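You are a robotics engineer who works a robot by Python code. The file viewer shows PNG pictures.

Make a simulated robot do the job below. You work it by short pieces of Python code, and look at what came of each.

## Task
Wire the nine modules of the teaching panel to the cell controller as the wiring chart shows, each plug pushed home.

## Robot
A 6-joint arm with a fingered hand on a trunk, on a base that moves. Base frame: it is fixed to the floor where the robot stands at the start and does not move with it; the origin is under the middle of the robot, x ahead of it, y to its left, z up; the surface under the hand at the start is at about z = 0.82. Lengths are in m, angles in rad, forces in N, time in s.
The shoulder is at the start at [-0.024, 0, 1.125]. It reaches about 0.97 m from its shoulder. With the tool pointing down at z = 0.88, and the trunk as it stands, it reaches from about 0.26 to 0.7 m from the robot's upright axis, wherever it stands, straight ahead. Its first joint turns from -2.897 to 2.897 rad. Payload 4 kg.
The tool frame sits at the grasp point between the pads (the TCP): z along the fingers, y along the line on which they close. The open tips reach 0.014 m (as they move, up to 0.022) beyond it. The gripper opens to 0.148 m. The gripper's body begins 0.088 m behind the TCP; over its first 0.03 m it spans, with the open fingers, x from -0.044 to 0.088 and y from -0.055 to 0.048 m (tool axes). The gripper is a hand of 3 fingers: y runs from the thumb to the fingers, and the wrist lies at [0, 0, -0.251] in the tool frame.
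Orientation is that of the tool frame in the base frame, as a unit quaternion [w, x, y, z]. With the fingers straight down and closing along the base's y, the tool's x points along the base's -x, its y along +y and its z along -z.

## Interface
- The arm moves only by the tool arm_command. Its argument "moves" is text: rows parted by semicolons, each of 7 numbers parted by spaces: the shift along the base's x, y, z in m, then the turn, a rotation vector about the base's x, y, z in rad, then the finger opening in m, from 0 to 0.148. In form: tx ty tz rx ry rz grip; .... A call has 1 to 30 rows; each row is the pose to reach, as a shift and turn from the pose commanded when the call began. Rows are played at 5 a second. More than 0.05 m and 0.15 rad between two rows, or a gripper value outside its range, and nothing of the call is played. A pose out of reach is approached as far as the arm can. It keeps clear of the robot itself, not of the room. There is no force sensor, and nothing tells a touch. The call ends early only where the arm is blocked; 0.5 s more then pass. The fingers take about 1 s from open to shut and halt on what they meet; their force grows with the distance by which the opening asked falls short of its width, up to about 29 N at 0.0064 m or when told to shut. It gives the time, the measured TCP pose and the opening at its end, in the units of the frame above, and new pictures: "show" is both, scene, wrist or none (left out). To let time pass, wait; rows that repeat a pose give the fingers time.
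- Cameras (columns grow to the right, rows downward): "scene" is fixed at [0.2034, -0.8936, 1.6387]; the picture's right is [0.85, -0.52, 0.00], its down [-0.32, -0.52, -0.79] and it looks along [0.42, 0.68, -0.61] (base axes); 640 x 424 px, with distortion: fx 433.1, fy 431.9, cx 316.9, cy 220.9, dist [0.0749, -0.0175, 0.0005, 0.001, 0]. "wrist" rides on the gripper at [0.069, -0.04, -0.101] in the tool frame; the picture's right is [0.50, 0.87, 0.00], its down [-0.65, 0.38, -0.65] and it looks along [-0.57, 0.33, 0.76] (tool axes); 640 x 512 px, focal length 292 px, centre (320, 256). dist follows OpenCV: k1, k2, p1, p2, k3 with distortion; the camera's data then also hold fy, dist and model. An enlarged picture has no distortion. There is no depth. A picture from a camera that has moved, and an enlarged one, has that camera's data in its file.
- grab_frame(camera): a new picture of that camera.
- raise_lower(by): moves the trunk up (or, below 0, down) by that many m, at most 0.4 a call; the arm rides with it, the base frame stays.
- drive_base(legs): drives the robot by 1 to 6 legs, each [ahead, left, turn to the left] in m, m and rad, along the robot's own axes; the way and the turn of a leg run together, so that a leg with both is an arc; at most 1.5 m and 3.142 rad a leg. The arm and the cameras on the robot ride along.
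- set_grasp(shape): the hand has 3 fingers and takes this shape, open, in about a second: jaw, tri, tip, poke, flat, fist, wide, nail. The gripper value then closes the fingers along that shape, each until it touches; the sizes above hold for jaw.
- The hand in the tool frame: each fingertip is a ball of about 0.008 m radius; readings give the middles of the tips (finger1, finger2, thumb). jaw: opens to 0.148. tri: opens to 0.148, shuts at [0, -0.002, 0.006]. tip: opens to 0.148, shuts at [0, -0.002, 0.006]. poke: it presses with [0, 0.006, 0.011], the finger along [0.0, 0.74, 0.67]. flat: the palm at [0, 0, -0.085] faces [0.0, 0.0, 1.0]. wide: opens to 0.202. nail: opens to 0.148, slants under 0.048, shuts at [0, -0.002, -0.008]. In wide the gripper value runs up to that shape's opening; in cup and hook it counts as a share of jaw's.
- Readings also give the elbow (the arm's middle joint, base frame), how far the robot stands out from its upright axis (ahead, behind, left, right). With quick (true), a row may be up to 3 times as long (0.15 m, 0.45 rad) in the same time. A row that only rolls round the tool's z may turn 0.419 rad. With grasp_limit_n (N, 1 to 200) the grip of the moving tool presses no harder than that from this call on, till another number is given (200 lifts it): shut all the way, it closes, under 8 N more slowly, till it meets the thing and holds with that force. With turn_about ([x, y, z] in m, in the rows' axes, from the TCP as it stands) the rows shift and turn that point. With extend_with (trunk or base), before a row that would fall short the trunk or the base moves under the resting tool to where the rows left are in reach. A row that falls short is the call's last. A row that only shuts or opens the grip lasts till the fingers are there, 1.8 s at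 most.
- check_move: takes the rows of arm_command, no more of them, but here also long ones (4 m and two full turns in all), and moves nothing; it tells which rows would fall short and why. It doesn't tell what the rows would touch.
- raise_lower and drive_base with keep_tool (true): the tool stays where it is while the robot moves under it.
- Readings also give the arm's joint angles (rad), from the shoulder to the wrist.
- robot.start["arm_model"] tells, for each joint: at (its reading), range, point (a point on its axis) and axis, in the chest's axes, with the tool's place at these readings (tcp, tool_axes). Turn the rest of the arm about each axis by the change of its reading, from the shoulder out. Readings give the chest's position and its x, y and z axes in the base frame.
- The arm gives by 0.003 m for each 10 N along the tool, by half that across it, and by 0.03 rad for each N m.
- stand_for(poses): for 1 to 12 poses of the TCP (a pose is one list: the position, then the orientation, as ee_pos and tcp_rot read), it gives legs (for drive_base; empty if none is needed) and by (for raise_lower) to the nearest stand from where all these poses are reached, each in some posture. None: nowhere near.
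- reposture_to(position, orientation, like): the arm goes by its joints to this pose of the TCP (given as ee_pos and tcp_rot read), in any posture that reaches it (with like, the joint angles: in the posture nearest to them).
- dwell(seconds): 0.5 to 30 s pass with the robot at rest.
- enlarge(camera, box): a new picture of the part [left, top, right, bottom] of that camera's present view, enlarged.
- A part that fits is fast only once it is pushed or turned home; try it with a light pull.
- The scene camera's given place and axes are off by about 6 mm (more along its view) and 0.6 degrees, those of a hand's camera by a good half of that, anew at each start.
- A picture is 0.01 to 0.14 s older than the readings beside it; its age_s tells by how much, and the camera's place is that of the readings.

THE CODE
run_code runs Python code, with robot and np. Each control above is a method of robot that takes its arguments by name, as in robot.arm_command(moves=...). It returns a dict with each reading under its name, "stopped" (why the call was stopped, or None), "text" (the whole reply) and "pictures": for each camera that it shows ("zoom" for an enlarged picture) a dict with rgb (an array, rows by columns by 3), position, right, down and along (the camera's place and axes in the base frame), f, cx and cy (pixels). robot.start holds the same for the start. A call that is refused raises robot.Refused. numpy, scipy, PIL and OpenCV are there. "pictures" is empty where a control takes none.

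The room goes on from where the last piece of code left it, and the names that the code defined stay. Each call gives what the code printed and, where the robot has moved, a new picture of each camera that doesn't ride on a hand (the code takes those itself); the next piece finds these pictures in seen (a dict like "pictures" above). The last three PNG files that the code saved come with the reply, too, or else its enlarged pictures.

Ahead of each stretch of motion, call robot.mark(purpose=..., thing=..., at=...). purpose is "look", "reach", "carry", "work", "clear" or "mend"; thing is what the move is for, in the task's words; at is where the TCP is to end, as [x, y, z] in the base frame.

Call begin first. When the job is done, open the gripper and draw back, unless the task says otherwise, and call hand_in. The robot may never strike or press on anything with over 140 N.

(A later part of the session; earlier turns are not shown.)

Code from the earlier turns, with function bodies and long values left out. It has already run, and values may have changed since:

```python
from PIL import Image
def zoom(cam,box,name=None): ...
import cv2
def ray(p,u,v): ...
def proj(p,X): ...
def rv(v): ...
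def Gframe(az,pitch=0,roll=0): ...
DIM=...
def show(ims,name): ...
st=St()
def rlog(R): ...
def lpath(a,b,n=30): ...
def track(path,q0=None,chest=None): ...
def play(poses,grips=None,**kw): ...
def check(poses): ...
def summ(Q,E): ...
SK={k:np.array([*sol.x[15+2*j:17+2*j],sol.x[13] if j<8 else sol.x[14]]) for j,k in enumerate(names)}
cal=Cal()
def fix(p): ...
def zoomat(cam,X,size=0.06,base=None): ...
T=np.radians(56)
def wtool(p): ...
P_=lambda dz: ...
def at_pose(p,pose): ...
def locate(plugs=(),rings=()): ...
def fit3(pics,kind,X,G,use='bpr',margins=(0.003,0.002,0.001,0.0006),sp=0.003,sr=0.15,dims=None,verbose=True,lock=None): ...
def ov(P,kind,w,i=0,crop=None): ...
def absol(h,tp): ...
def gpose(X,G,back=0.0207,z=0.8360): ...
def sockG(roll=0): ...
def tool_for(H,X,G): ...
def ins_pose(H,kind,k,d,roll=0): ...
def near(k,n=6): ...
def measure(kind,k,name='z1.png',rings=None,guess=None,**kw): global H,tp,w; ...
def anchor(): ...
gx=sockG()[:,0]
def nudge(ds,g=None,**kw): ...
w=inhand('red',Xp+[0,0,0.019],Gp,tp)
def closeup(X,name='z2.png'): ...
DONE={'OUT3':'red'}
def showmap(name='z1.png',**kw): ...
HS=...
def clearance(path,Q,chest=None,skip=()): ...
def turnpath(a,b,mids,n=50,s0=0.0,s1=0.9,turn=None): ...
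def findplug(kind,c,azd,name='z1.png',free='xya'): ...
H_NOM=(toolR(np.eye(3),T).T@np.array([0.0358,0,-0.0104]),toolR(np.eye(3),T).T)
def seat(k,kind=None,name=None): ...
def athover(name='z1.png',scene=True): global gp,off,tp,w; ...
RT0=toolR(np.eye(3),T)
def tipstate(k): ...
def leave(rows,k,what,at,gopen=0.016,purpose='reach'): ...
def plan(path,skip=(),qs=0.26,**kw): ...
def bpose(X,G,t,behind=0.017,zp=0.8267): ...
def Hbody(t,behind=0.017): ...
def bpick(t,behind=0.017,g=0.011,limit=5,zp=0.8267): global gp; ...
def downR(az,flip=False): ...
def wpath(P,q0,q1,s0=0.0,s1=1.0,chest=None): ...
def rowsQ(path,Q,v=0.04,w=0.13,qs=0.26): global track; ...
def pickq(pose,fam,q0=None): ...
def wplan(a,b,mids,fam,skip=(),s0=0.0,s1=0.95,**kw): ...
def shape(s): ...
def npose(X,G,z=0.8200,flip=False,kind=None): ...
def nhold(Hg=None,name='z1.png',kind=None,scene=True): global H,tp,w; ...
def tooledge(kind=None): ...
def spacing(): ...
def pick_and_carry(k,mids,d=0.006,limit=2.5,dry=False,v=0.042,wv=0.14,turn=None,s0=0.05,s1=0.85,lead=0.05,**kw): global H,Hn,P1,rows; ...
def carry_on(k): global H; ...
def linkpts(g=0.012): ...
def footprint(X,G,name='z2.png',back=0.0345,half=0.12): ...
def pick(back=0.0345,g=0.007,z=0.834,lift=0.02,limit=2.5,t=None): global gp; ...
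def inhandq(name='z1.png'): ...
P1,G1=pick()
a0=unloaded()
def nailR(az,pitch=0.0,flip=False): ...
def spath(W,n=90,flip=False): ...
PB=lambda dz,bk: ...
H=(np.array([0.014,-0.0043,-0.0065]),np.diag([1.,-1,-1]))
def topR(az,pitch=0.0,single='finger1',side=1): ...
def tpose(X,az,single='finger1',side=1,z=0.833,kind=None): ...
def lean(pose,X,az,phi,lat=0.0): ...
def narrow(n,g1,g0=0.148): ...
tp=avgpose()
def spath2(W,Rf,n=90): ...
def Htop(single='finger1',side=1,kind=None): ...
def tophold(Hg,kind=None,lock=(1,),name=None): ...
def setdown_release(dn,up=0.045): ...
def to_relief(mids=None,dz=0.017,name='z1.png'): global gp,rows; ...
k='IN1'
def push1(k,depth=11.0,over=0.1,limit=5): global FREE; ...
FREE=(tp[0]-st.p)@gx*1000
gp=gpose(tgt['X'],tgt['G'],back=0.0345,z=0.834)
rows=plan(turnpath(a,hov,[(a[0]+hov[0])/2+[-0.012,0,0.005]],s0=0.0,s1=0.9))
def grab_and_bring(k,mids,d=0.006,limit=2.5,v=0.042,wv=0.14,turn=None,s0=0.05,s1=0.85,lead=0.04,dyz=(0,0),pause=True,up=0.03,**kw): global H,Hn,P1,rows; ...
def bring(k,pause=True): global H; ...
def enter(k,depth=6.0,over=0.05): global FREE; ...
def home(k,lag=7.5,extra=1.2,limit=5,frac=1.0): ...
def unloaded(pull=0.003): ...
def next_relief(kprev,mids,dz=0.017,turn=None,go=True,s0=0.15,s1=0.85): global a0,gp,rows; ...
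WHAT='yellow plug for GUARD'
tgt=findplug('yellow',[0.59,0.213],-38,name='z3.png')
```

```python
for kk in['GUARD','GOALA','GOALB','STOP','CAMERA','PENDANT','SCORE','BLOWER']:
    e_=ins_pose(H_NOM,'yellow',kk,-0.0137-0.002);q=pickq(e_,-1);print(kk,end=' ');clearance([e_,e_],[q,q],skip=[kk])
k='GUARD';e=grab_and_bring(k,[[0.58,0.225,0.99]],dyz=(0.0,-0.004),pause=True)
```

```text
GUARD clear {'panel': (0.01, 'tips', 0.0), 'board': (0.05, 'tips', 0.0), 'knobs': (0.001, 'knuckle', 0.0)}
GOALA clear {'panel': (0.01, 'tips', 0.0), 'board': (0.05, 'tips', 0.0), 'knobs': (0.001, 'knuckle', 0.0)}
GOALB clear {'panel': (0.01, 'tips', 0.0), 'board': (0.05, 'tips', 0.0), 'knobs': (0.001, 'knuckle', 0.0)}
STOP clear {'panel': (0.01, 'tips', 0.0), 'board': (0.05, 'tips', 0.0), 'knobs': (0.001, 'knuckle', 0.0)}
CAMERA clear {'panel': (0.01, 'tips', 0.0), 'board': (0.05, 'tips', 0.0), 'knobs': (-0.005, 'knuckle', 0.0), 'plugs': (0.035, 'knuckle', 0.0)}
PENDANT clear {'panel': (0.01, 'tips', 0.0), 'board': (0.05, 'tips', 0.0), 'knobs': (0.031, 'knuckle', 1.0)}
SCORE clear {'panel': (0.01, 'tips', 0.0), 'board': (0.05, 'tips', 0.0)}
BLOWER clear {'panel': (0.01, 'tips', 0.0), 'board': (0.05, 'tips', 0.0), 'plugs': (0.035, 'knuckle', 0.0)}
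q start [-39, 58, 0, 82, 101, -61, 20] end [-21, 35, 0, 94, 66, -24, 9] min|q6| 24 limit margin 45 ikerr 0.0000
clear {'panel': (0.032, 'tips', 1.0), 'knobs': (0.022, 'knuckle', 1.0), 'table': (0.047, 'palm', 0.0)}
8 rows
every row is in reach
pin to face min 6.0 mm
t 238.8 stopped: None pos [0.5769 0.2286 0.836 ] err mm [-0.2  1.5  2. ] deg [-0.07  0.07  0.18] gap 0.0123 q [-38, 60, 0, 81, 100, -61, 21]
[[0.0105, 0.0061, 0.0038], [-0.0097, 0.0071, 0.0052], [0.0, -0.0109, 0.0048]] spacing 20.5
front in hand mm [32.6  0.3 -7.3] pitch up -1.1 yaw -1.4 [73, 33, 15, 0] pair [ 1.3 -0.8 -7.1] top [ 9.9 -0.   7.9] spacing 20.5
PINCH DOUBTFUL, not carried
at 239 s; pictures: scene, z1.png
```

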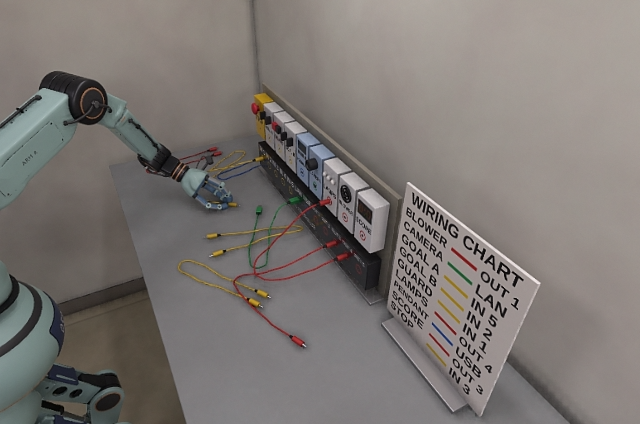

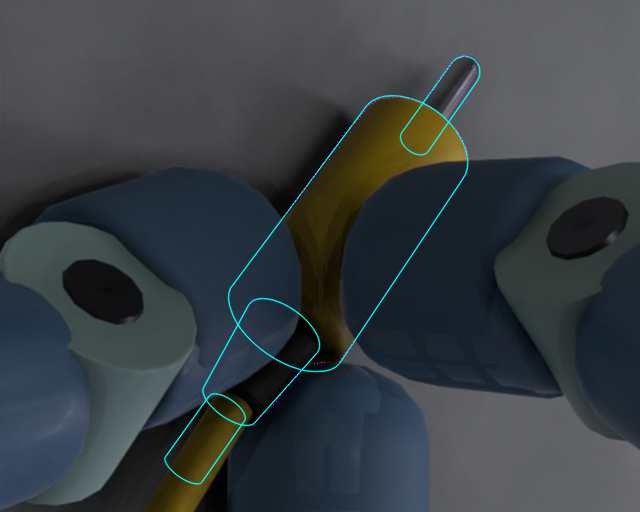

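```python
r=play([P_(0.0022),P_(0.0026)]);print(r['fingertips']);inhandq('z1.png')
if st.r['finger_gap']<0.0112: e=bring(k)
```

```text
t 239.5 stopped: None pos [0.5768 0.2265 0.8371] err mm [-0.3 -0.6  0.5] deg [-0.11  0.1   0.28] gap 0.0113 q [-38, 60, 0, 81, 100, -61, 21]
[[0.0089, 0.0055, 0.004], [-0.0097, 0.0071, 0.0052], [0.0, -0.0109, 0.0048]]
front in hand mm [33.2 -1.2 -8.1] pitch up -2.6 yaw -4.1 [69, 32, 12, 0] pair [ 1.3 -0.8 -7.1] top [ 9.2 -0.3  6.4] spacing 20.5
at 240 s; pictures: scene, z1.png
```

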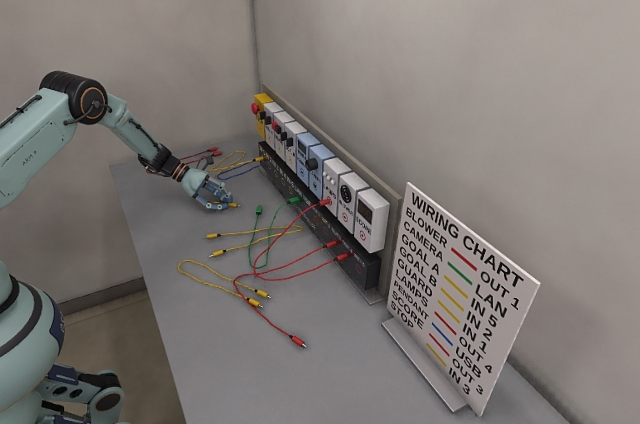

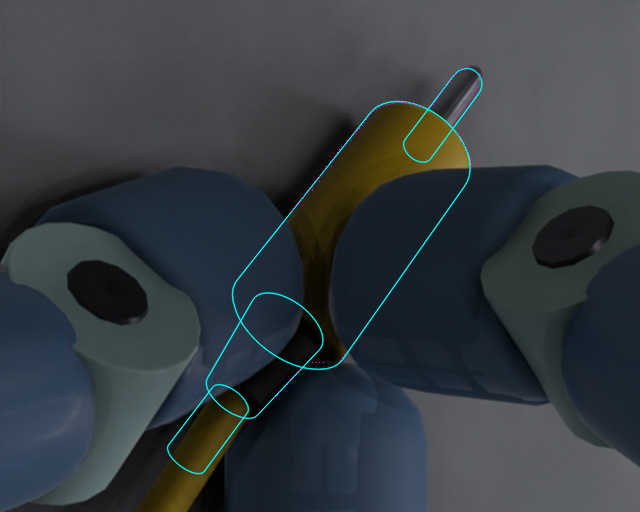

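```python
e=bring(k)
```

```text
t 240.4 stopped: None pos [0.5777 0.2283 0.8529] err mm [ 0.6  1.2 -1.1] deg [-0.11  0.27  0.36] gap 0.0095 q [-39, 58, 0, 82, 101, -61, 19]
front in hand mm [ 35.9  -1.4 -11.8] pitch up -3.5 yaw -0.5 [73, 35, 14, 0] pair [ 1.3 -0.8 -7.1] top [7.9 0.5 5.4] spacing 20.5
t 242.4 stopped: None pos [0.6941 0.1748 1.0135] err mm [ 0.  -0.4  1.5] deg [-0.19 -0.11 -0.04] gap 0.0072 q [-21, 35, 0, 94, 66, -25, 8]
front in hand mm [ 38.7   0.1 -10.2] pitch up 0.3 yaw 0.2 [0, 7, 0, 0] pair [ 1.5 -0.2 -7. ] top [ 9.2 -0.7  5.7] spacing 17.4
LOST
at 242 s; pictures: scene, z2.png
```

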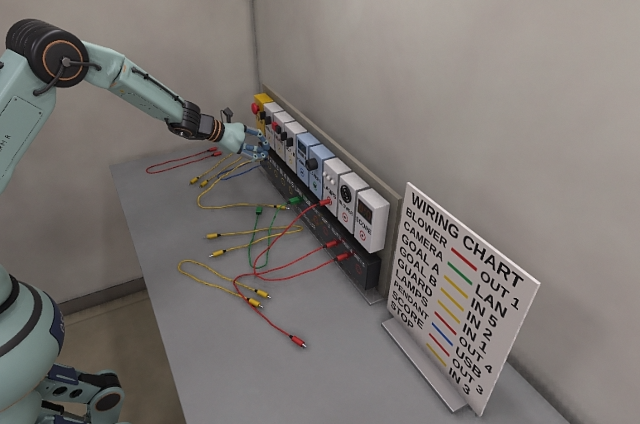

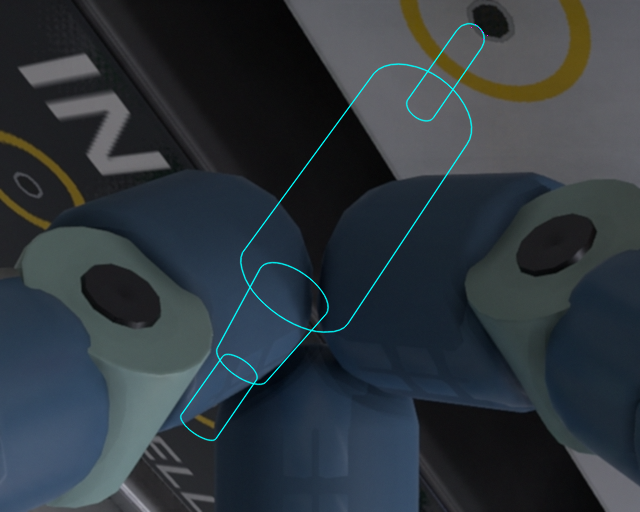

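```python
showmap('z1.png',y0=-0.1,y1=0.6,x0=0.35,x1=0.88,res=0.0007,boxes=([0,0,640,424],[130,130,311,250],[220,160,326,230]))
ps=zoomat('scene',[0.68,0.13,0.83],0.16);c=zoom('wrist',[0,0,640,512]);show([cv2.resize(ps['rgb'],(773,512)),c['rgb']],'z2.png')
```

```text
at 242 s; pictures: z1.png, z2.png
```

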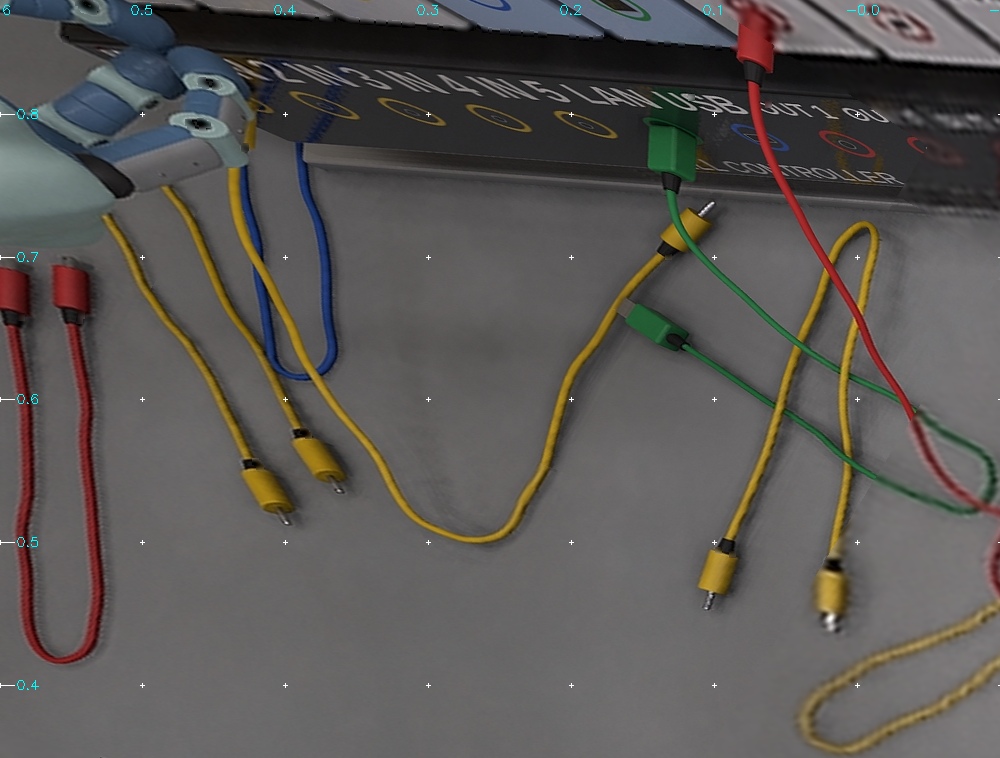

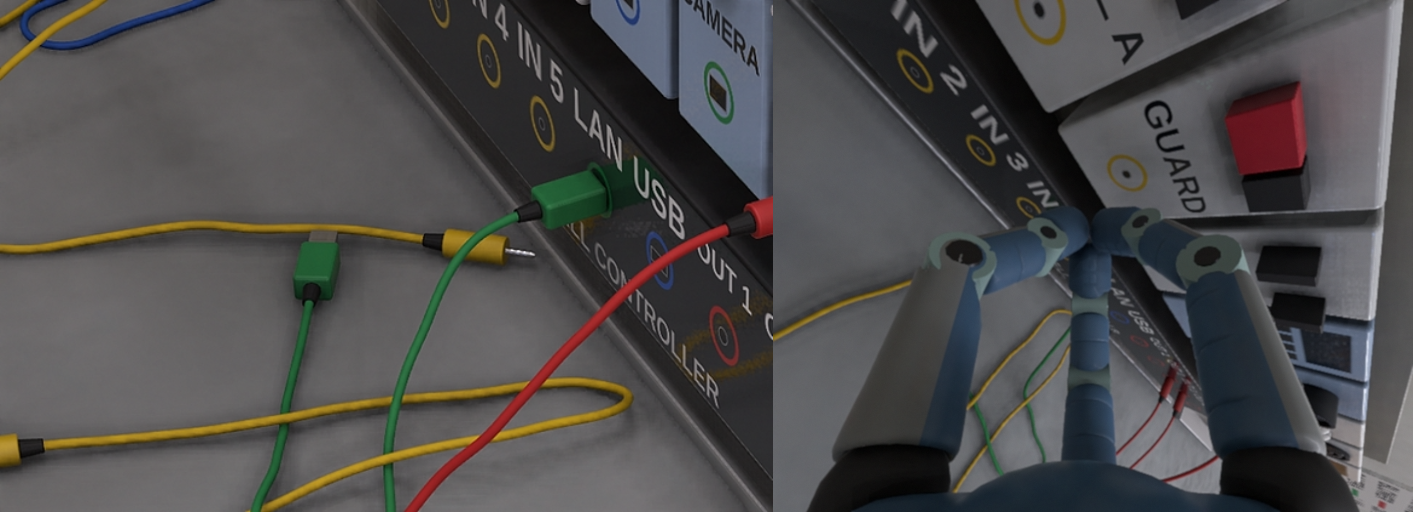

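```python
tgt=findplug('yellow',[0.717,0.117],-40,name='z1.png')
def relief_frame(tg,azd,back=0.0345):
    Gh=Gframe(np.radians(azd));c=tg['X']-back*Gframe(tg['a'])[:,0];return c+back*Gh[:,0],Gh
show([cv2.resize(footprint(*relief_frame(tgt,a_),name=None),(512,512)) for a_ in(np.degrees(tgt['a']),-20,-8)],'z2.png')
```

```text
yellow front [0.7294 0.1098 0.8273] az -44.1 pitch -0.0 roll -0.0 res 0.10 [[73, 0, 20, 0]] sd mm [0.12 0.17 0.01] deg [0.  0.  0.4] {}
at 242 s; pictures: z1.png, z2.png
```

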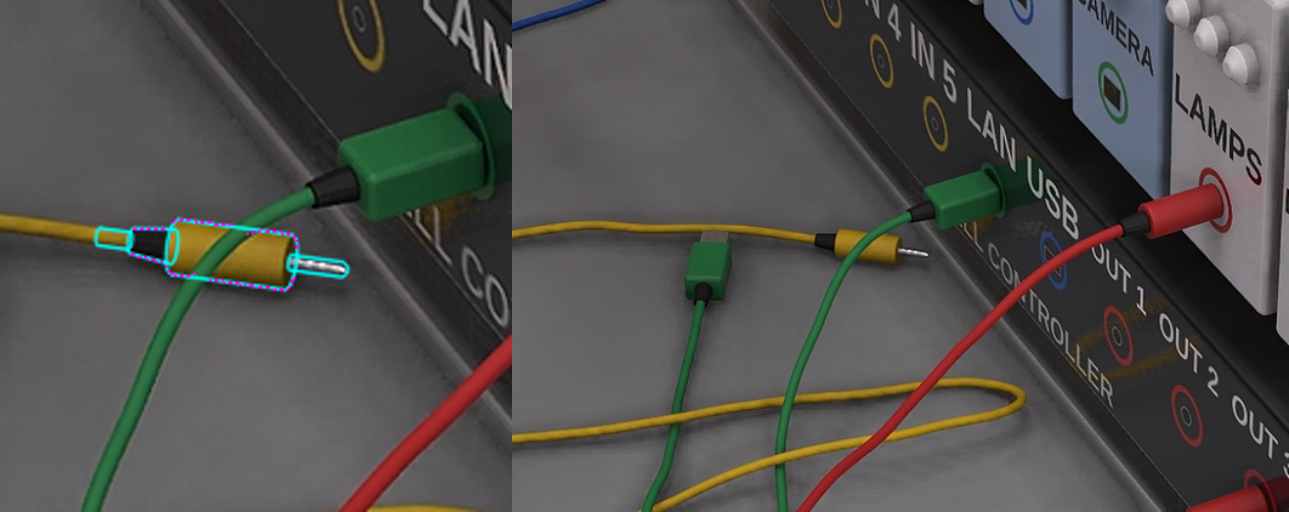

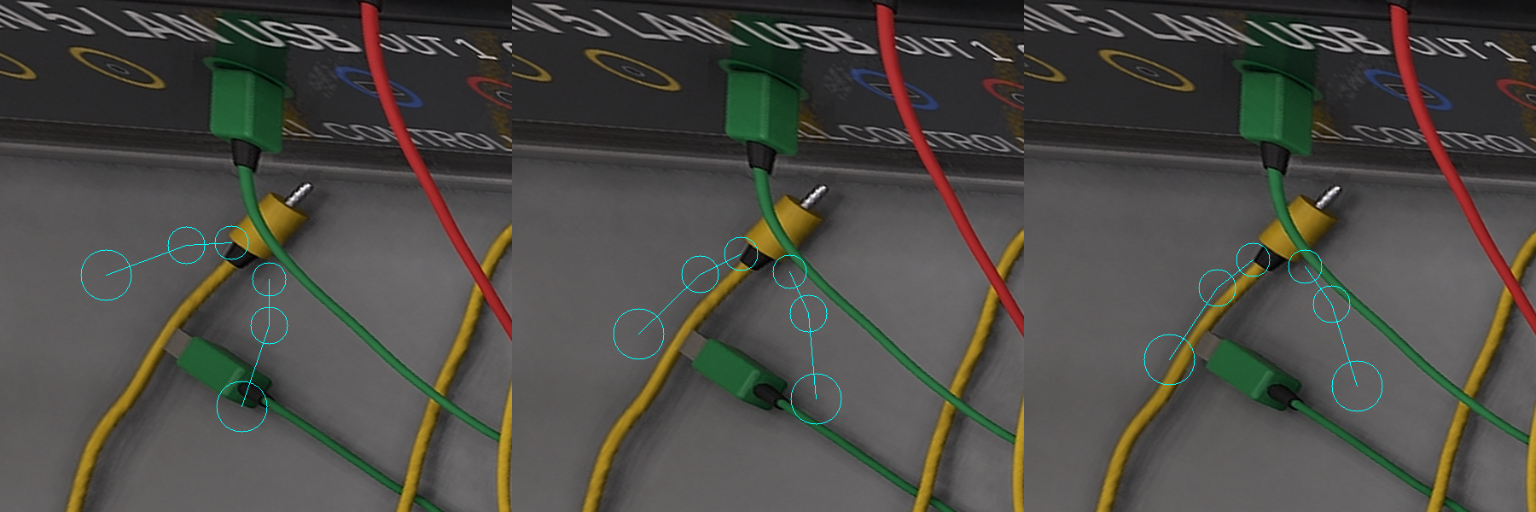

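```python
gp=gpose(tgt['X'],tgt['G'],back=0.0195,z=0.8355);hov=(gp[0]+[0,0,0.02],gp[1])
a=(st.p,st.R);rows=plan(turnpath(a,hov,[a[0]+[-0.03,0,-0.02],hov[0]+[-0.025,0.01,0.06]],s0=0.1,s1=0.9))
q=pickq(gp,-1);clearance([gp,gp],[q,q])
Gs=Gframe(np.radians(-20));Xs=np.array([0.69,0.215,0.8272])+0.0345*Gs[:,0];dn=gpose(Xs,Gs,back=0.0195,z=0.8375);q=pickq(dn,-1);clearance([dn,dn],[q,q]);print(Xs)
show([cv2.resize(footprint(tgt['X'],tgt['G'],name=None,back=0.0195),(512,512)),cv2.resize(footprint(Xs,Gs,name=None),(512,512))],'z2.png')
```

```text
q start [-21, 35, 0, 94, 66, -24, 9] end [-24, 65, 0, 60, 102, -55, 1] min|q6| 24 limit margin 51 ikerr 0.0000
clear {'panel': (0.006, 'cam', 1.0), 'board': (0.046, 'cam', 1.0), 'knobs': (0.022, 'knuckle', 0.0), 'plugs': (0.053, 'tips', 0.92), 'table': (0.048, 'palm', 1.0)}
8 rows
clear {'panel': (0.006, 'cam', 1.0), 'board': (0.046, 'cam', 1.0), 'plugs': (0.059, 'knuckle', 0.0), 'table': (0.028, 'palm', 0.0)}
clear {'panel': (0.025, 'tips', 1.0), 'plugs': (0.034, 'cam', 1.0), 'table': (0.03, 'palm', 0.0)}
[0.7224 0.2032 0.8272]
at 242 s; pictures: z2.png
```

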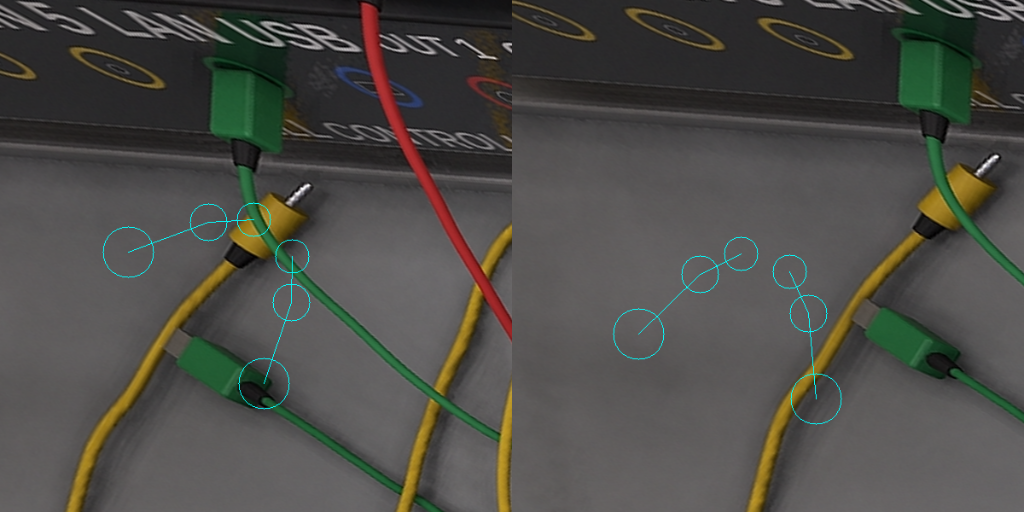

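```python
Xh,Gh=relief_frame(tgt,-31,0.0195);gp=gpose(Xh,Gh,back=0.0195,z=0.8355);hov=(gp[0]+[0,0,0.018],gp[1])
a=(st.p,st.R);rows=plan(turnpath(a,hov,[a[0]+[-0.03,0,-0.02],hov[0]+[-0.025,0.01,0.06]],s0=0.1,s1=0.9))
robot.mark(purpose='mend',thing=WHAT+': it fell, pick it up again',at=[float(x) for x in gp[0]])
r=play(rows,[0.023]*len(rows));print(r['fingertips']);athover()
```

```text
q start [-21, 35, 0, 94, 66, -24, 9] end [-22, 60, 0, 74, 85, -44, 10] min|q6| 24 limit margin 51 ikerr 0.0000
clear {'panel': (0.007, 'tips', 1.0), 'board': (0.047, 'tips', 1.0), 'knobs': (0.022, 'knuckle', 0.0), 'plugs': (0.054, 'tips', 0.9), 'table': (0.046, 'palm', 1.0)}
7 rows
t 244.2 stopped: None pos [0.7164 0.1243 0.853 ] err mm [ 1.   0.9 -0.5] deg [-0.01  0.02 -0.18] gap 0.0234 q [-22, 60, 0, 74, 86, -44, 10]
[[0.0178, 0.0089, 0.0057], [-0.0172, 0.0101, 0.006], [-0.0006, -0.0188, 0.006]]
yellow front [0.7278 0.1101 0.8273] az -44.5 pitch -0.0 roll 0.0 res 0.04 [[97, 0, 20, 0]] sd mm [0.13 0.08 0.01] deg [0.  0.  0.2] {}
yellow front [0.7295 0.11   0.8273] az -43.0 pitch 0.0 roll 0.0 res 0.09 [[37, 0, 1, 0]] sd mm [0.15 0.26 0.01] deg [0.  0.  2.1] {}
yellow front [0.7291 0.11   0.8273] az -44.5 pitch -0.0 roll 0.0 res 0.04 [[97, 0, 20, 0]] sd mm [0.12 0.08 0.01] deg [0.  0.  0.2] {}
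true-cmd [ 1.5  1.  -0.2]
tips rel plug mm [[-3.7, 6.5, 39.4], [-15.4, -15.3, 14.6], [-23.1, 17.1, 14.5]]
at 244 s; pictures: scene, z1.png
```

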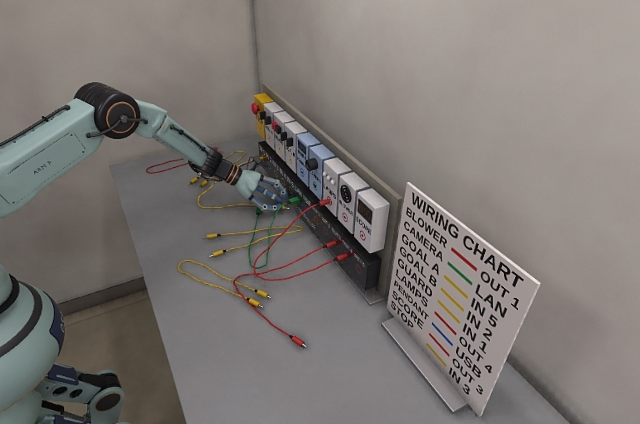

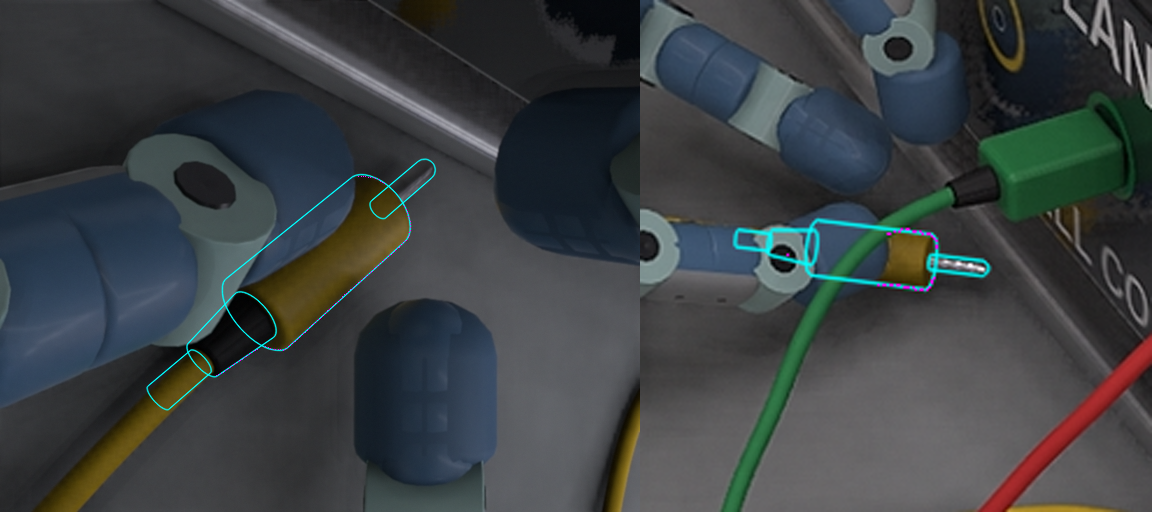

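```python
tt=dict(X=w['X'],a=w['a']);Xh,Gh=relief_frame(tt,-31,0.0195);gp=gpose(Xh,Gh,back=0.0195,z=0.8352)
r=play([P_(z_) for z_ in[0.009,0.003,0,0,0,0]],[0.023,0.023,0.020,0.011,0.011,0.011],grasp_limit_n=5);print(r['fingertips'],spacing())
robot.mark(purpose='carry',thing=WHAT+': set it below GUARD',at=[float(x) for x in dn[0]])
a=P_(0.006);rows=plan(turnpath(a,dn,[a[0]+[-0.008,0.002,0.035],dn[0]+[0,-0.005,0.035]],s0=0.2,s1=0.9),v=0.03)
r=play([a]+rows);print(r['fingertips'],spacing())
P=wtool(zoom('wrist',[240,160,400,288]));Hb=Hbody(T,0.0195);w_=fit3([P],'yellow',Hb[0],Hb[1],use='bpr',sp=0.002,sr=0.15,margins=(0.005,0.004,0.003,0.002,0.001,0.0006),verbose=False)
print('front in hand',np.round(RT0@w_['X']*1000,1),np.round(RT0@w_['G'][:,0],2),[len(e_) for e_ in w_['E'][0]]);show([ov(P,'yellow',w_,0)],'z3.png')
Xg,Gg=absol((w_['X'],w_['G']),(st.p,st.R));azg=np.arctan2(Gg[1,0],Gg[0,0]);tgt=dict(kind='yellow',X=np.r_[Xg[:2],0.8272],G=Gframe(azg),a=azg);print(tgt['X'],np.degrees(azg))
```

```text
t 245.9 stopped: None pos [0.713  0.125  0.8362] err mm [-0.7  2.3  1. ] deg [ 0.06 -0.23 -0.08] gap 0.0171 q [-22, 62, 0, 73, 84, -44, 12]
[[0.0086, 0.0056, 0.0034], [-0.0116, 0.0089, 0.0052], [0.0002, -0.0137, 0.0047]] 25.500000000000004
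q start [-22, 61, 0, 74, 84, -44, 12] end [-27, 61, 0, 74, 79, -41, 13] min|q6| 40 limit margin 57 ikerr 0.0000
clear {'panel': (0.009, 'tips', 0.0), 'board': (0.049, 'tips', 0.0), 'plugs': (0.034, 'cam', 1.0), 'table': (0.03, 'palm', 1.0)}
6 rows
t 247.8 stopped: None pos [0.7043 0.2107 0.8381] err mm [0.2 0.8 0.6] deg [-0.27 -0.05  0.15] gap 0.0154 q [-27, 61, 0, 74, 78, -41, 13]
[[0.0101, 0.0063, 0.0046], [-0.0116, 0.0089, 0.0052], [0.0002, -0.0137, 0.0047]] 25.500000000000004
front in hand [ 19.8  -3.7 -11.4] [ 0.98 -0.19 -0.06] [63, 0, 29, 0]
[0.7214 0.1996 0.8272] -31.244611235501146
at 248 s; pictures: scene, z3.png
```

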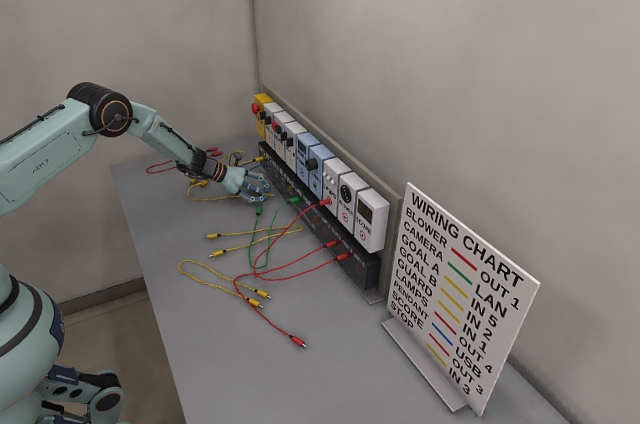

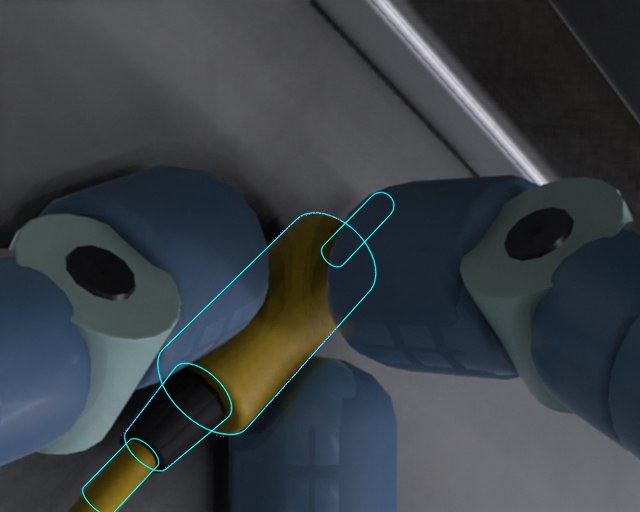

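```python
gp=gpose(tgt['X'],tgt['G'],back=0.0358,z=0.834);hov=(gp[0]+[0,0,0.012],gp[1])
robot.mark(purpose='reach',thing=WHAT,at=[float(x) for x in gp[0]])
a=(st.p,st.R);pth=lpath((a[0]+[0,0,0.006],a[1]),hov,3)
r=play([(a[0]+[0,0,0.001],a[1])]+pth+[hov],[0.0195,0.0195,0.0195,0.016,0.016],grasp_limit_n=2.5);print(r['fingertips']);athover();footprint(w['X'],w['G']);None
```

```text
t 249.2 stopped: None pos [0.6908 0.2168 0.8451] err mm [-0.  -1.4 -0.9] deg [ 0.03 -0.11 -0.01] gap 0.0167 q [-31, 64, 0, 67, 94, -50, 6]
[[0.0133, 0.008, 0.0061], [-0.0135, 0.0084, 0.0058], [0.0001, -0.0155, 0.0063]]
yellow front [0.7215 0.2009 0.8272] az -24.8 pitch -0.0 roll 0.0 res 0.03 [[130, 0, 19, 0]] sd mm [0.1  0.07 0.01] deg [0.  0.  0.2] {}
yellow front [0.724  0.1995 0.8272] az -24.3 pitch -0.0 roll 0.0 res 0.10 [[77, 0, 0, 0]] sd mm [0.13 0.21 0.01] deg [0.  0.  0.8] {}
yellow front [0.7237 0.1997 0.8272] az -24.8 pitch -0.0 roll 0.0 res 0.03 [[130, 0, 19, 0]] sd mm [0.1  0.07 0.01] deg [0.  0.  0.2] {}
true-cmd [ 0.7 -1.   0.8]
tips rel plug mm [[-22.9, 0.6, 29.0], [-37.4, -11.6, 10.1], [-34.0, 15.7, 9.7]]
at 249 s; pictures: scene, z1.png, z2.png
```

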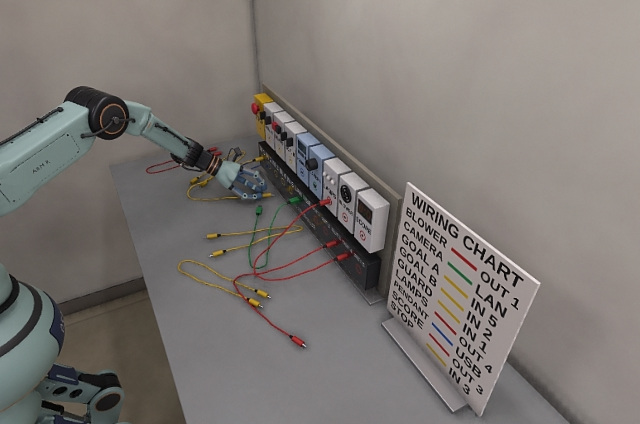

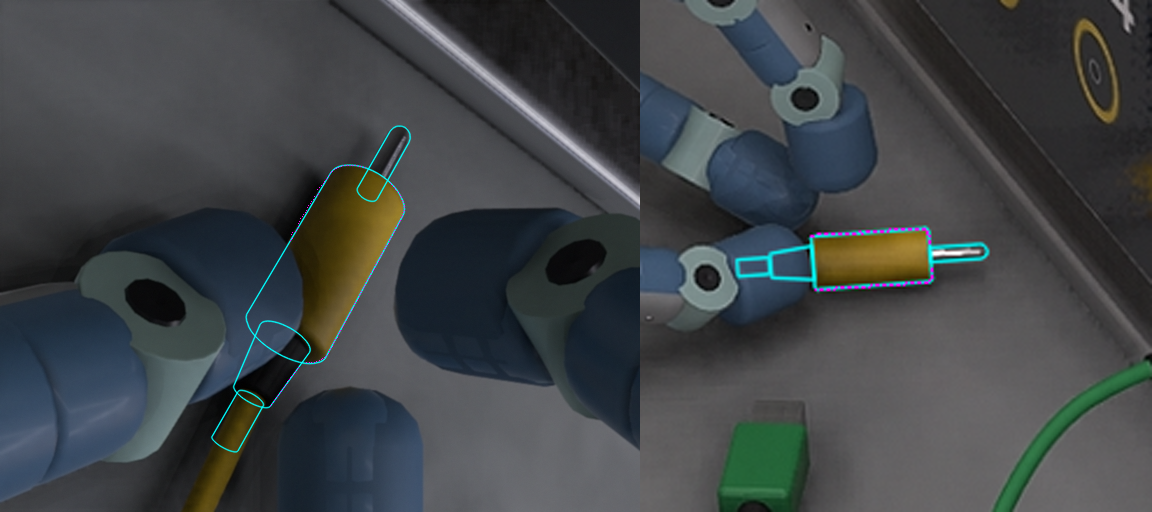

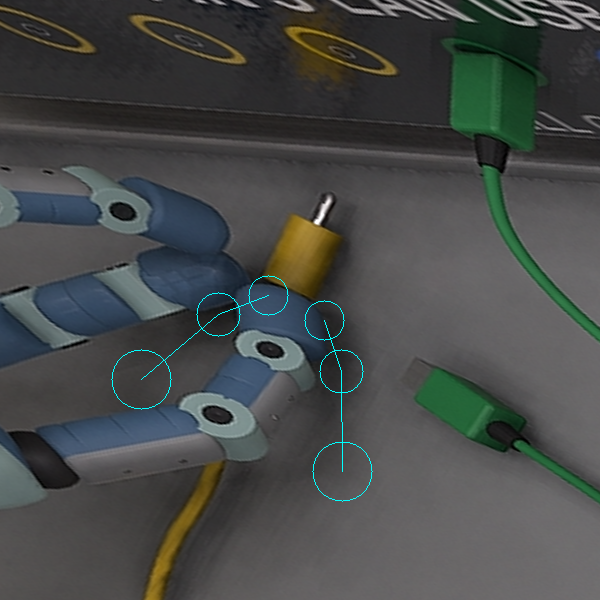

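```python
def fast_rows(a,b,bulge=0.008,first=0.016,last=0.016,vmax=0.0485,wmax=0.147,mids=None):
    path=turnpath(a,b,mids or [a[0]+(b[0]-a[0])*[0.1,0.1,0.35]-bulge*gx,b[0]-(b[0]-a[0])*[0.15,0.15,0.25]-1.6*bulge*gx],s0=0.03,s1=0.97,n=80)
    P=np.array([p for p,_ in path]);s=np.r_[0,np.cumsum(np.linalg.norm(np.diff(P,axis=0),axis=1))];L=s[-1];ang=np.linalg.norm(rlog(b[1]@a[1].T))
    n=max(int(np.ceil((L-first-last)/vmax)),int(np.ceil(ang/wmax-0.8)),1);ss=np.r_[np.linspace(first,L-last,n+1),L]
    fr=np.r_[0.3+np.arange(n+1),n+0.8]/(n+0.8);w_=rlog(b[1]@a[1].T)
    return [(np.array([np.interp(x,s,P[:,i]) for i in range(3)]),rv(w_*f_)@a[1]) for x,f_ in zip(ss,fr)]
def fast_bring(k,d=0.006,dyz=(0,0),back=None,limit=2.5,go=True,pitch=0.0,**kw):
    global H,rows,Hn,P1
    kind=tgt['kind'];back=back or 0.0358+DIM[kind]['L']-0.028
    P1,G1=pick(back=back);Hn=(H_NOM[0]+RT0.T@np.array([DIM[kind]['L']-0.028+0.0005,0,0]),H_NOM[1])
    Gp=Gframe(cal.az,pitch);e_=tool_for(Hn,SK[k]-d*gx-DIM[kind]['pl']*Gp[:,0],Gp);e_=(e_[0]+sockG()@np.array([0,dyz[0],dyz[1]]),e_[1])
    rows=fast_rows(P1[5],e_,**kw);Q,E=track(rows);summ(Q,E);clearance(rows,Q);c_=check(P1[5:6]+rows).split('\n')[0];print(len(rows),'rows',c_,'max joint step %.2f'%np.abs(np.diff(Q,axis=0)).max())
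    tipd=[round(-(p_+R_@(Hn[0]+DIM[kind]['pl']*Hn[1][:,0])-SK[k])@gx*1000,1) for p_,R_ in rows];print('pin to face mm',tipd)
    if not go or 'every row' not in c_ or min(tipd)<3: return
    play(P1[:6],G1[:6],grasp_limit_n=limit);print(st.r['fingertips'],'spacing %.1f'%spacing());inhandq('z3.png')
    if st.r['finger_gap']>0.0128 or spacing()>21.2: print('PINCH DOUBTFUL, not carried');return
    return bring2(k)
def bring2(k):
    global H
    robot.mark(purpose='carry',thing=WHAT,at=[float(x) for x in rows[-1][0]])
    r=play(rows)
    if not inhandq('z2.png'): print('LOST');return
    H=Hn;e=measure(tgt['kind'],k,margins=(0.005,0.004,0.003,0.002,0.001,0.0006),use='bpr');anchor();print(tipstate(k));return e
e=fast_bring(k,dyz=(0.0005,-0.004))
```

```text
q start [-29, 60, 0, 76, 83, -44, 12] end [-21, 35, 0, 94, 66, -24, 9] min|q6| 24 limit margin 53 ikerr 0.0000
clear {'panel': (0.033, 'tips', 1.0), 'knobs': (0.023, 'knuckle', 1.0), 'plugs': (0.047, 'cam', 0.0), 'table': (0.042, 'palm', 0.0)}
6 rows every row is in reach max joint step 0.12
pin to face mm [np.float64(16.6), np.float64(18.2), np.float64(18.0), np.float64(15.6), np.float64(10.0), np.float64(6.0)]
t 250.5 stopped: None pos [0.6909 0.2165 0.8356] err mm [0.5 0.8 1.6] deg [ 0.04 -0.3  -0.06] gap 0.0114 q [-29, 63, 0, 72, 85, -45, 12]
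[[0.0091, 0.0052, 0.0033], [-0.0098, 0.0069, 0.0046], [0.0002, -0.011, 0.0035]] spacing 20.5
front in hand mm [35.2  0.1 -8.5] pitch up -1.3 yaw -0.7 [77, 37, 15, 0] pair [ 0.5 -0.6 -6.6] top [8.6 0.  6.8] spacing 20.5
t 252.2 stopped: None pos [0.6949 0.1751 1.0132] err mm [ 1.3 -0.6  1.2] deg [-0.08  0.35  0.06] gap 0.008 q [-21, 35, 0, 94, 66, -24, 8]
front in hand mm [ 40.7   0.  -10.2] pitch up 0.6 yaw -0.8 [0, 7, 3, 0] pair [ 1.8  0.8 -7.8] top [11.  -0.1  5.7] spacing 19.5
LOST
at 252 s; pictures: scene, z3.png, z2.png
```

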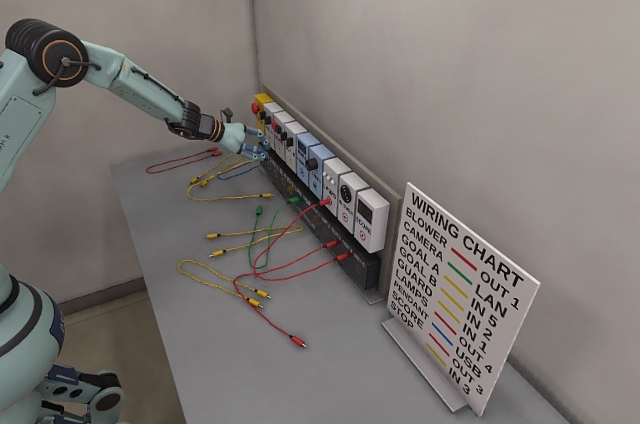

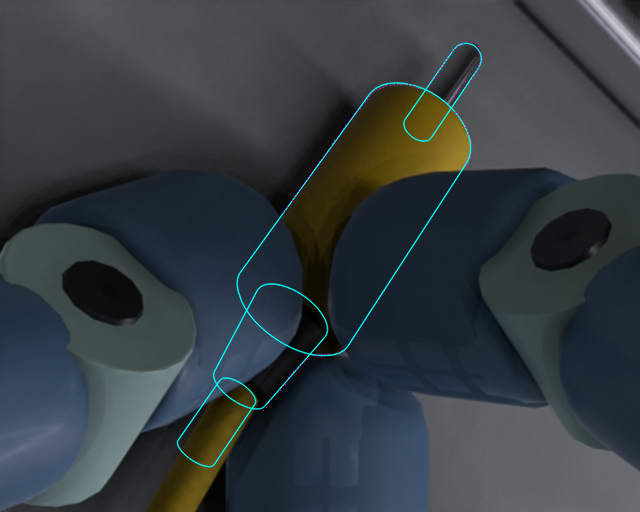

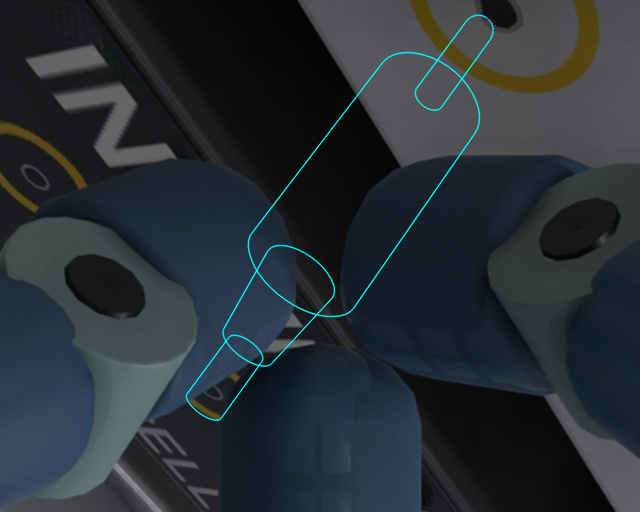

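```python
tgt=findplug('yellow',[0.711,0.205],-25,name='z1.png')
# switch geometry on the module, from the hand camera
tp=locate([],near('GUARD',8));Pw=at_pose(zoom('wrist',[0,0,640,512]),tp);Ps=fix(zoomat('scene',SK['GUARD']+[0,0,0.07],0.1))
def drawbox(P,c,lo,hi,im):
    G=sockG();pts=np.array([[x,y,z] for x in(lo[0],hi[0]) for y in(lo[1],hi[1]) for z in(lo[2],hi[2])]);uv=proj(P,c+pts@G.T)
    for i in range(8):
        for j in range(i):
            if bin(i^j).count('1')==1: cv2.line(im,tuple(uv[i].astype(int)),tuple(uv[j].astype(int)),(0,255,255),1)
ims=[]
for P in(Pw,Ps):
    im=np.array(P['rgb']).copy();drawbox(P,SK['GUARD'],[-0.021,-0.022,0.055],[0,0.022,0.09],im)
    kn=tp[0]+tp[1]@np.array([0.045,0.026,-0.044]);c=proj(P,kn);cv2.circle(im,tuple(c.astype(int)),int(0.014*P['f']/((kn-P['position'])@P['along'])),(255,0,255),1);ims.append(cv2.resize(im,(int(im.shape[1]*512/im.shape[0]),512)))
show(ims,'z2.png')
```

```text
yellow front [0.7235 0.1988 0.8273] az -22.7 pitch -0.0 roll 0.0 res 0.11 [[80, 0, 22, 0]] sd mm [0.13 0.22 0.01] deg [0.  0.  0.5] {}
true [0.6948 0.1744 1.0134] true-cmd mm [ 1.22 -1.33  1.37] [-0.15  0.26 -0.03] 5
at 252 s; pictures: z1.png, z2.png
```

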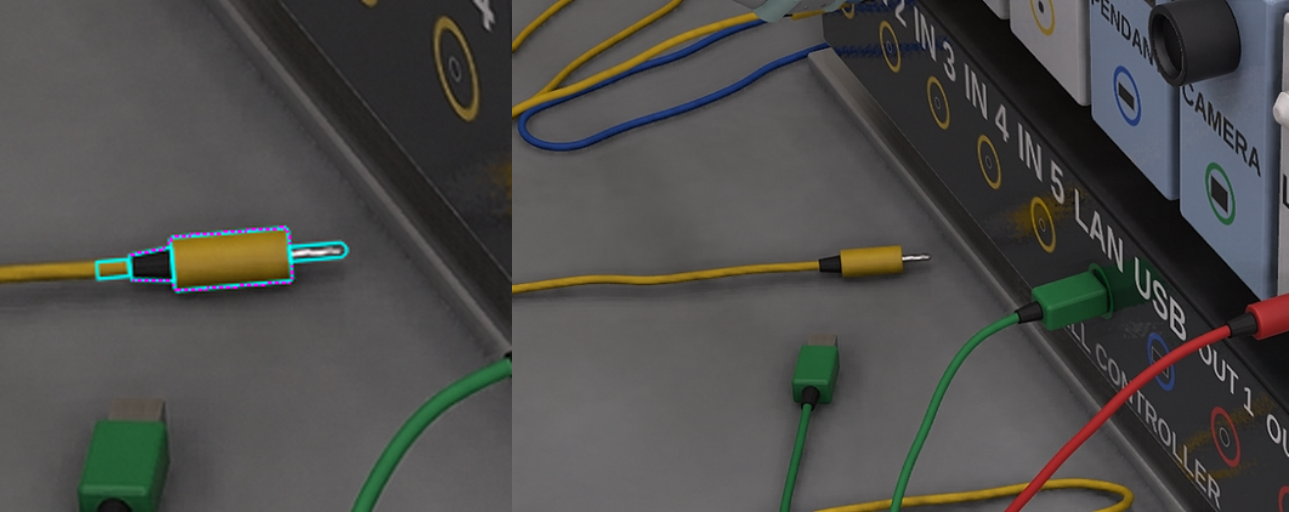

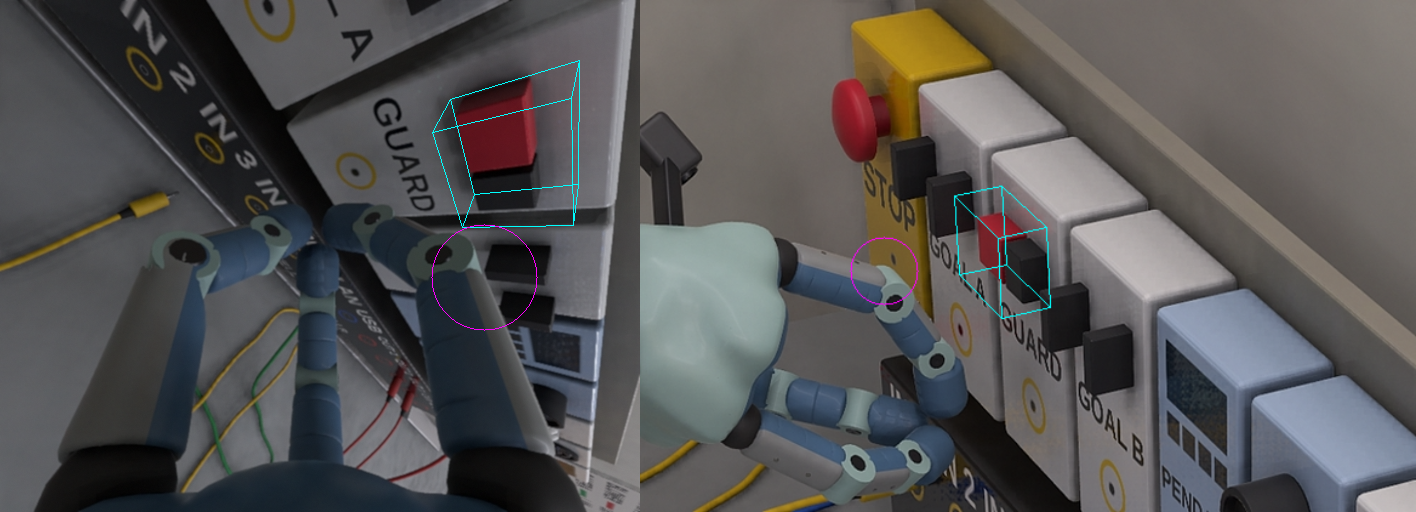

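```python
sc=Ps['rgb'].shape[0]/512
def onlat(P,u,v,lat):
    o,d_=ray(P,u,v);Gh=tp[1]@RT0.T;o2=Gh.T@(o-tp[0]);d2=Gh.T@d_;return o2+d2*(lat-o2[1])/d2[1]
print('PIP wrist',onlat(Pw,428,256,0.0095),'scene',onlat(Ps,(895-640)*sc,302*sc,-0.0095))
print('DIP wrist',onlat(Pw,373,218,0.009),'scene',onlat(Ps,(936-640)*sc,361*sc,-0.009))
G=sockG()
def onpl(P,u,v,ax,val,c):
    o,d_=ray(P,u,v);o2=G.T@(o-c);d2=G.T@d_;return np.round((o2+d2*(val-o2[ax])/d2[ax])*1000,1)
ims=[]
for kk in['STOP','GOALA','GUARD','GOALB','CAMERA']:
    P=fix(zoomat('scene',SK[kk]+[0,0,0.055],0.1));im=np.array(P['rgb']).copy()
    lo,hi={'STOP':([-0.022,-0.02,0.052],[0,0.02,0.092]),'GOALA':([-0.020,-0.024,0.058],[0,0.024,0.086]),'GUARD':([-0.014,-0.02,0.06],[0,0.02,0.082]),'GOALB':([-0.020,-0.024,0.058],[0,0.024,0.086]),'CAMERA':([-0.03,-0.016,0.06],[0,0.016,0.092])}[kk]
    drawbox(P,SK[kk],lo,hi,im);ims.append(im[:,140:500])
Image.fromarray(np.hstack(ims[:1]+ims[2:])).save('z1.png')
```

```text
PIP wrist [-0.0091  0.0095  0.0559] scene [-0.0073 -0.0095  0.0583]
DIP wrist [0.008  0.009  0.0298] scene [ 0.0086 -0.009   0.0284]
at 252 s; pictures: z1.png
```

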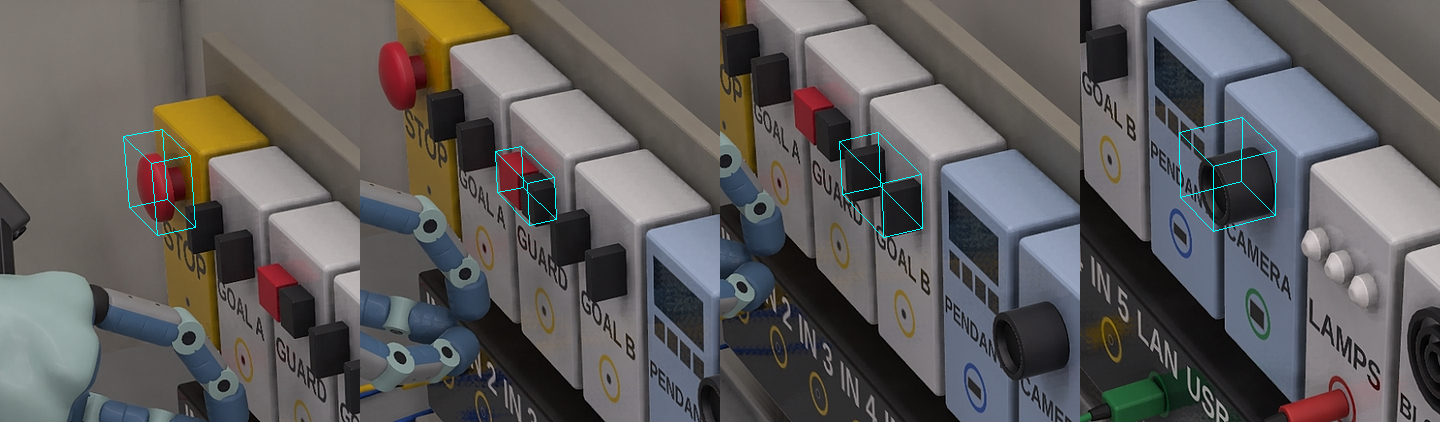

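```python
for i,(c_,r_,n_) in enumerate(HS):
    if n_=='knuckle' and abs(c_[2]+0.044)<1e-6:
        u_=c_[:2]/np.linalg.norm(c_[:2]);HS[i]=(np.r_[u_*0.044,-0.038],0.012,n_)
BACKB=0.0245
gp=gpose(tgt['X'],tgt['G'],back=BACKB,z=0.8352);hov=(gp[0]+[0,0,0.018],gp[1])
a=(st.p,st.R);rows=plan(turnpath(a,hov,[a[0]+[-0.025,0,-0.03],hov[0]+[-0.02,0.0,0.05]],s0=0.1,s1=0.9))
robot.mark(purpose='mend',thing=WHAT+': the pinch missed, grip its body',at=[float(x) for x in gp[0]])
r=play(rows,[0.023]*len(rows));print(r['fingertips']);athover()
```

```text
q start [-21, 35, 0, 94, 66, -24, 9] end [-28, 60, 0, 74, 83, -43, 10] min|q6| 24 limit margin 51 ikerr 0.0000
clear {'panel': (0.028, 'tips', 1.0), 'knobs': (0.023, 'knuckle', 0.0), 'plugs': (0.042, 'cam', 1.0), 'table': (0.046, 'palm', 1.0)}
6 rows
t 253.9 stopped: None pos [0.7013 0.2079 0.8545] err mm [ 0.4 -0.4  1.3] deg [-0.12  0.18 -0.01] gap 0.024 q [-28, 60, 0, 74, 83, -42, 10]
[[0.0173, 0.0098, 0.0056], [-0.0171, 0.0079, 0.0059], [-0.0004, -0.0189, 0.0058]]
yellow front [0.7209 0.1999 0.8273] az -23.7 pitch -0.0 roll -0.0 res 0.02 [[95, 0, 21, 0]] sd mm [0.11 0.08 0.01] deg [0.  0.  0.2] {}
yellow front [0.7235 0.1987 0.8273] az -22.5 pitch -0.0 roll 0.0 res 0.10 [[42, 0, 0, 0]] sd mm [0.18 0.27 0.01] deg [0. 0. 2.] {}
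yellow front [0.7231 0.1989 0.8273] az -23.7 pitch -0.0 roll -0.0 res 0.02 [[95, 0, 21, 0]] sd mm [0.09 0.08 0.01] deg [0.  0.  0.2] {}
true-cmd [ 2.3 -0.5  1.6]
tips rel plug mm [[-6.0, 0.7, 40.8], [-22.7, -15.3, 15.3], [-22.8, 16.3, 16.1]]
at 254 s; pictures: scene, z1.png
```

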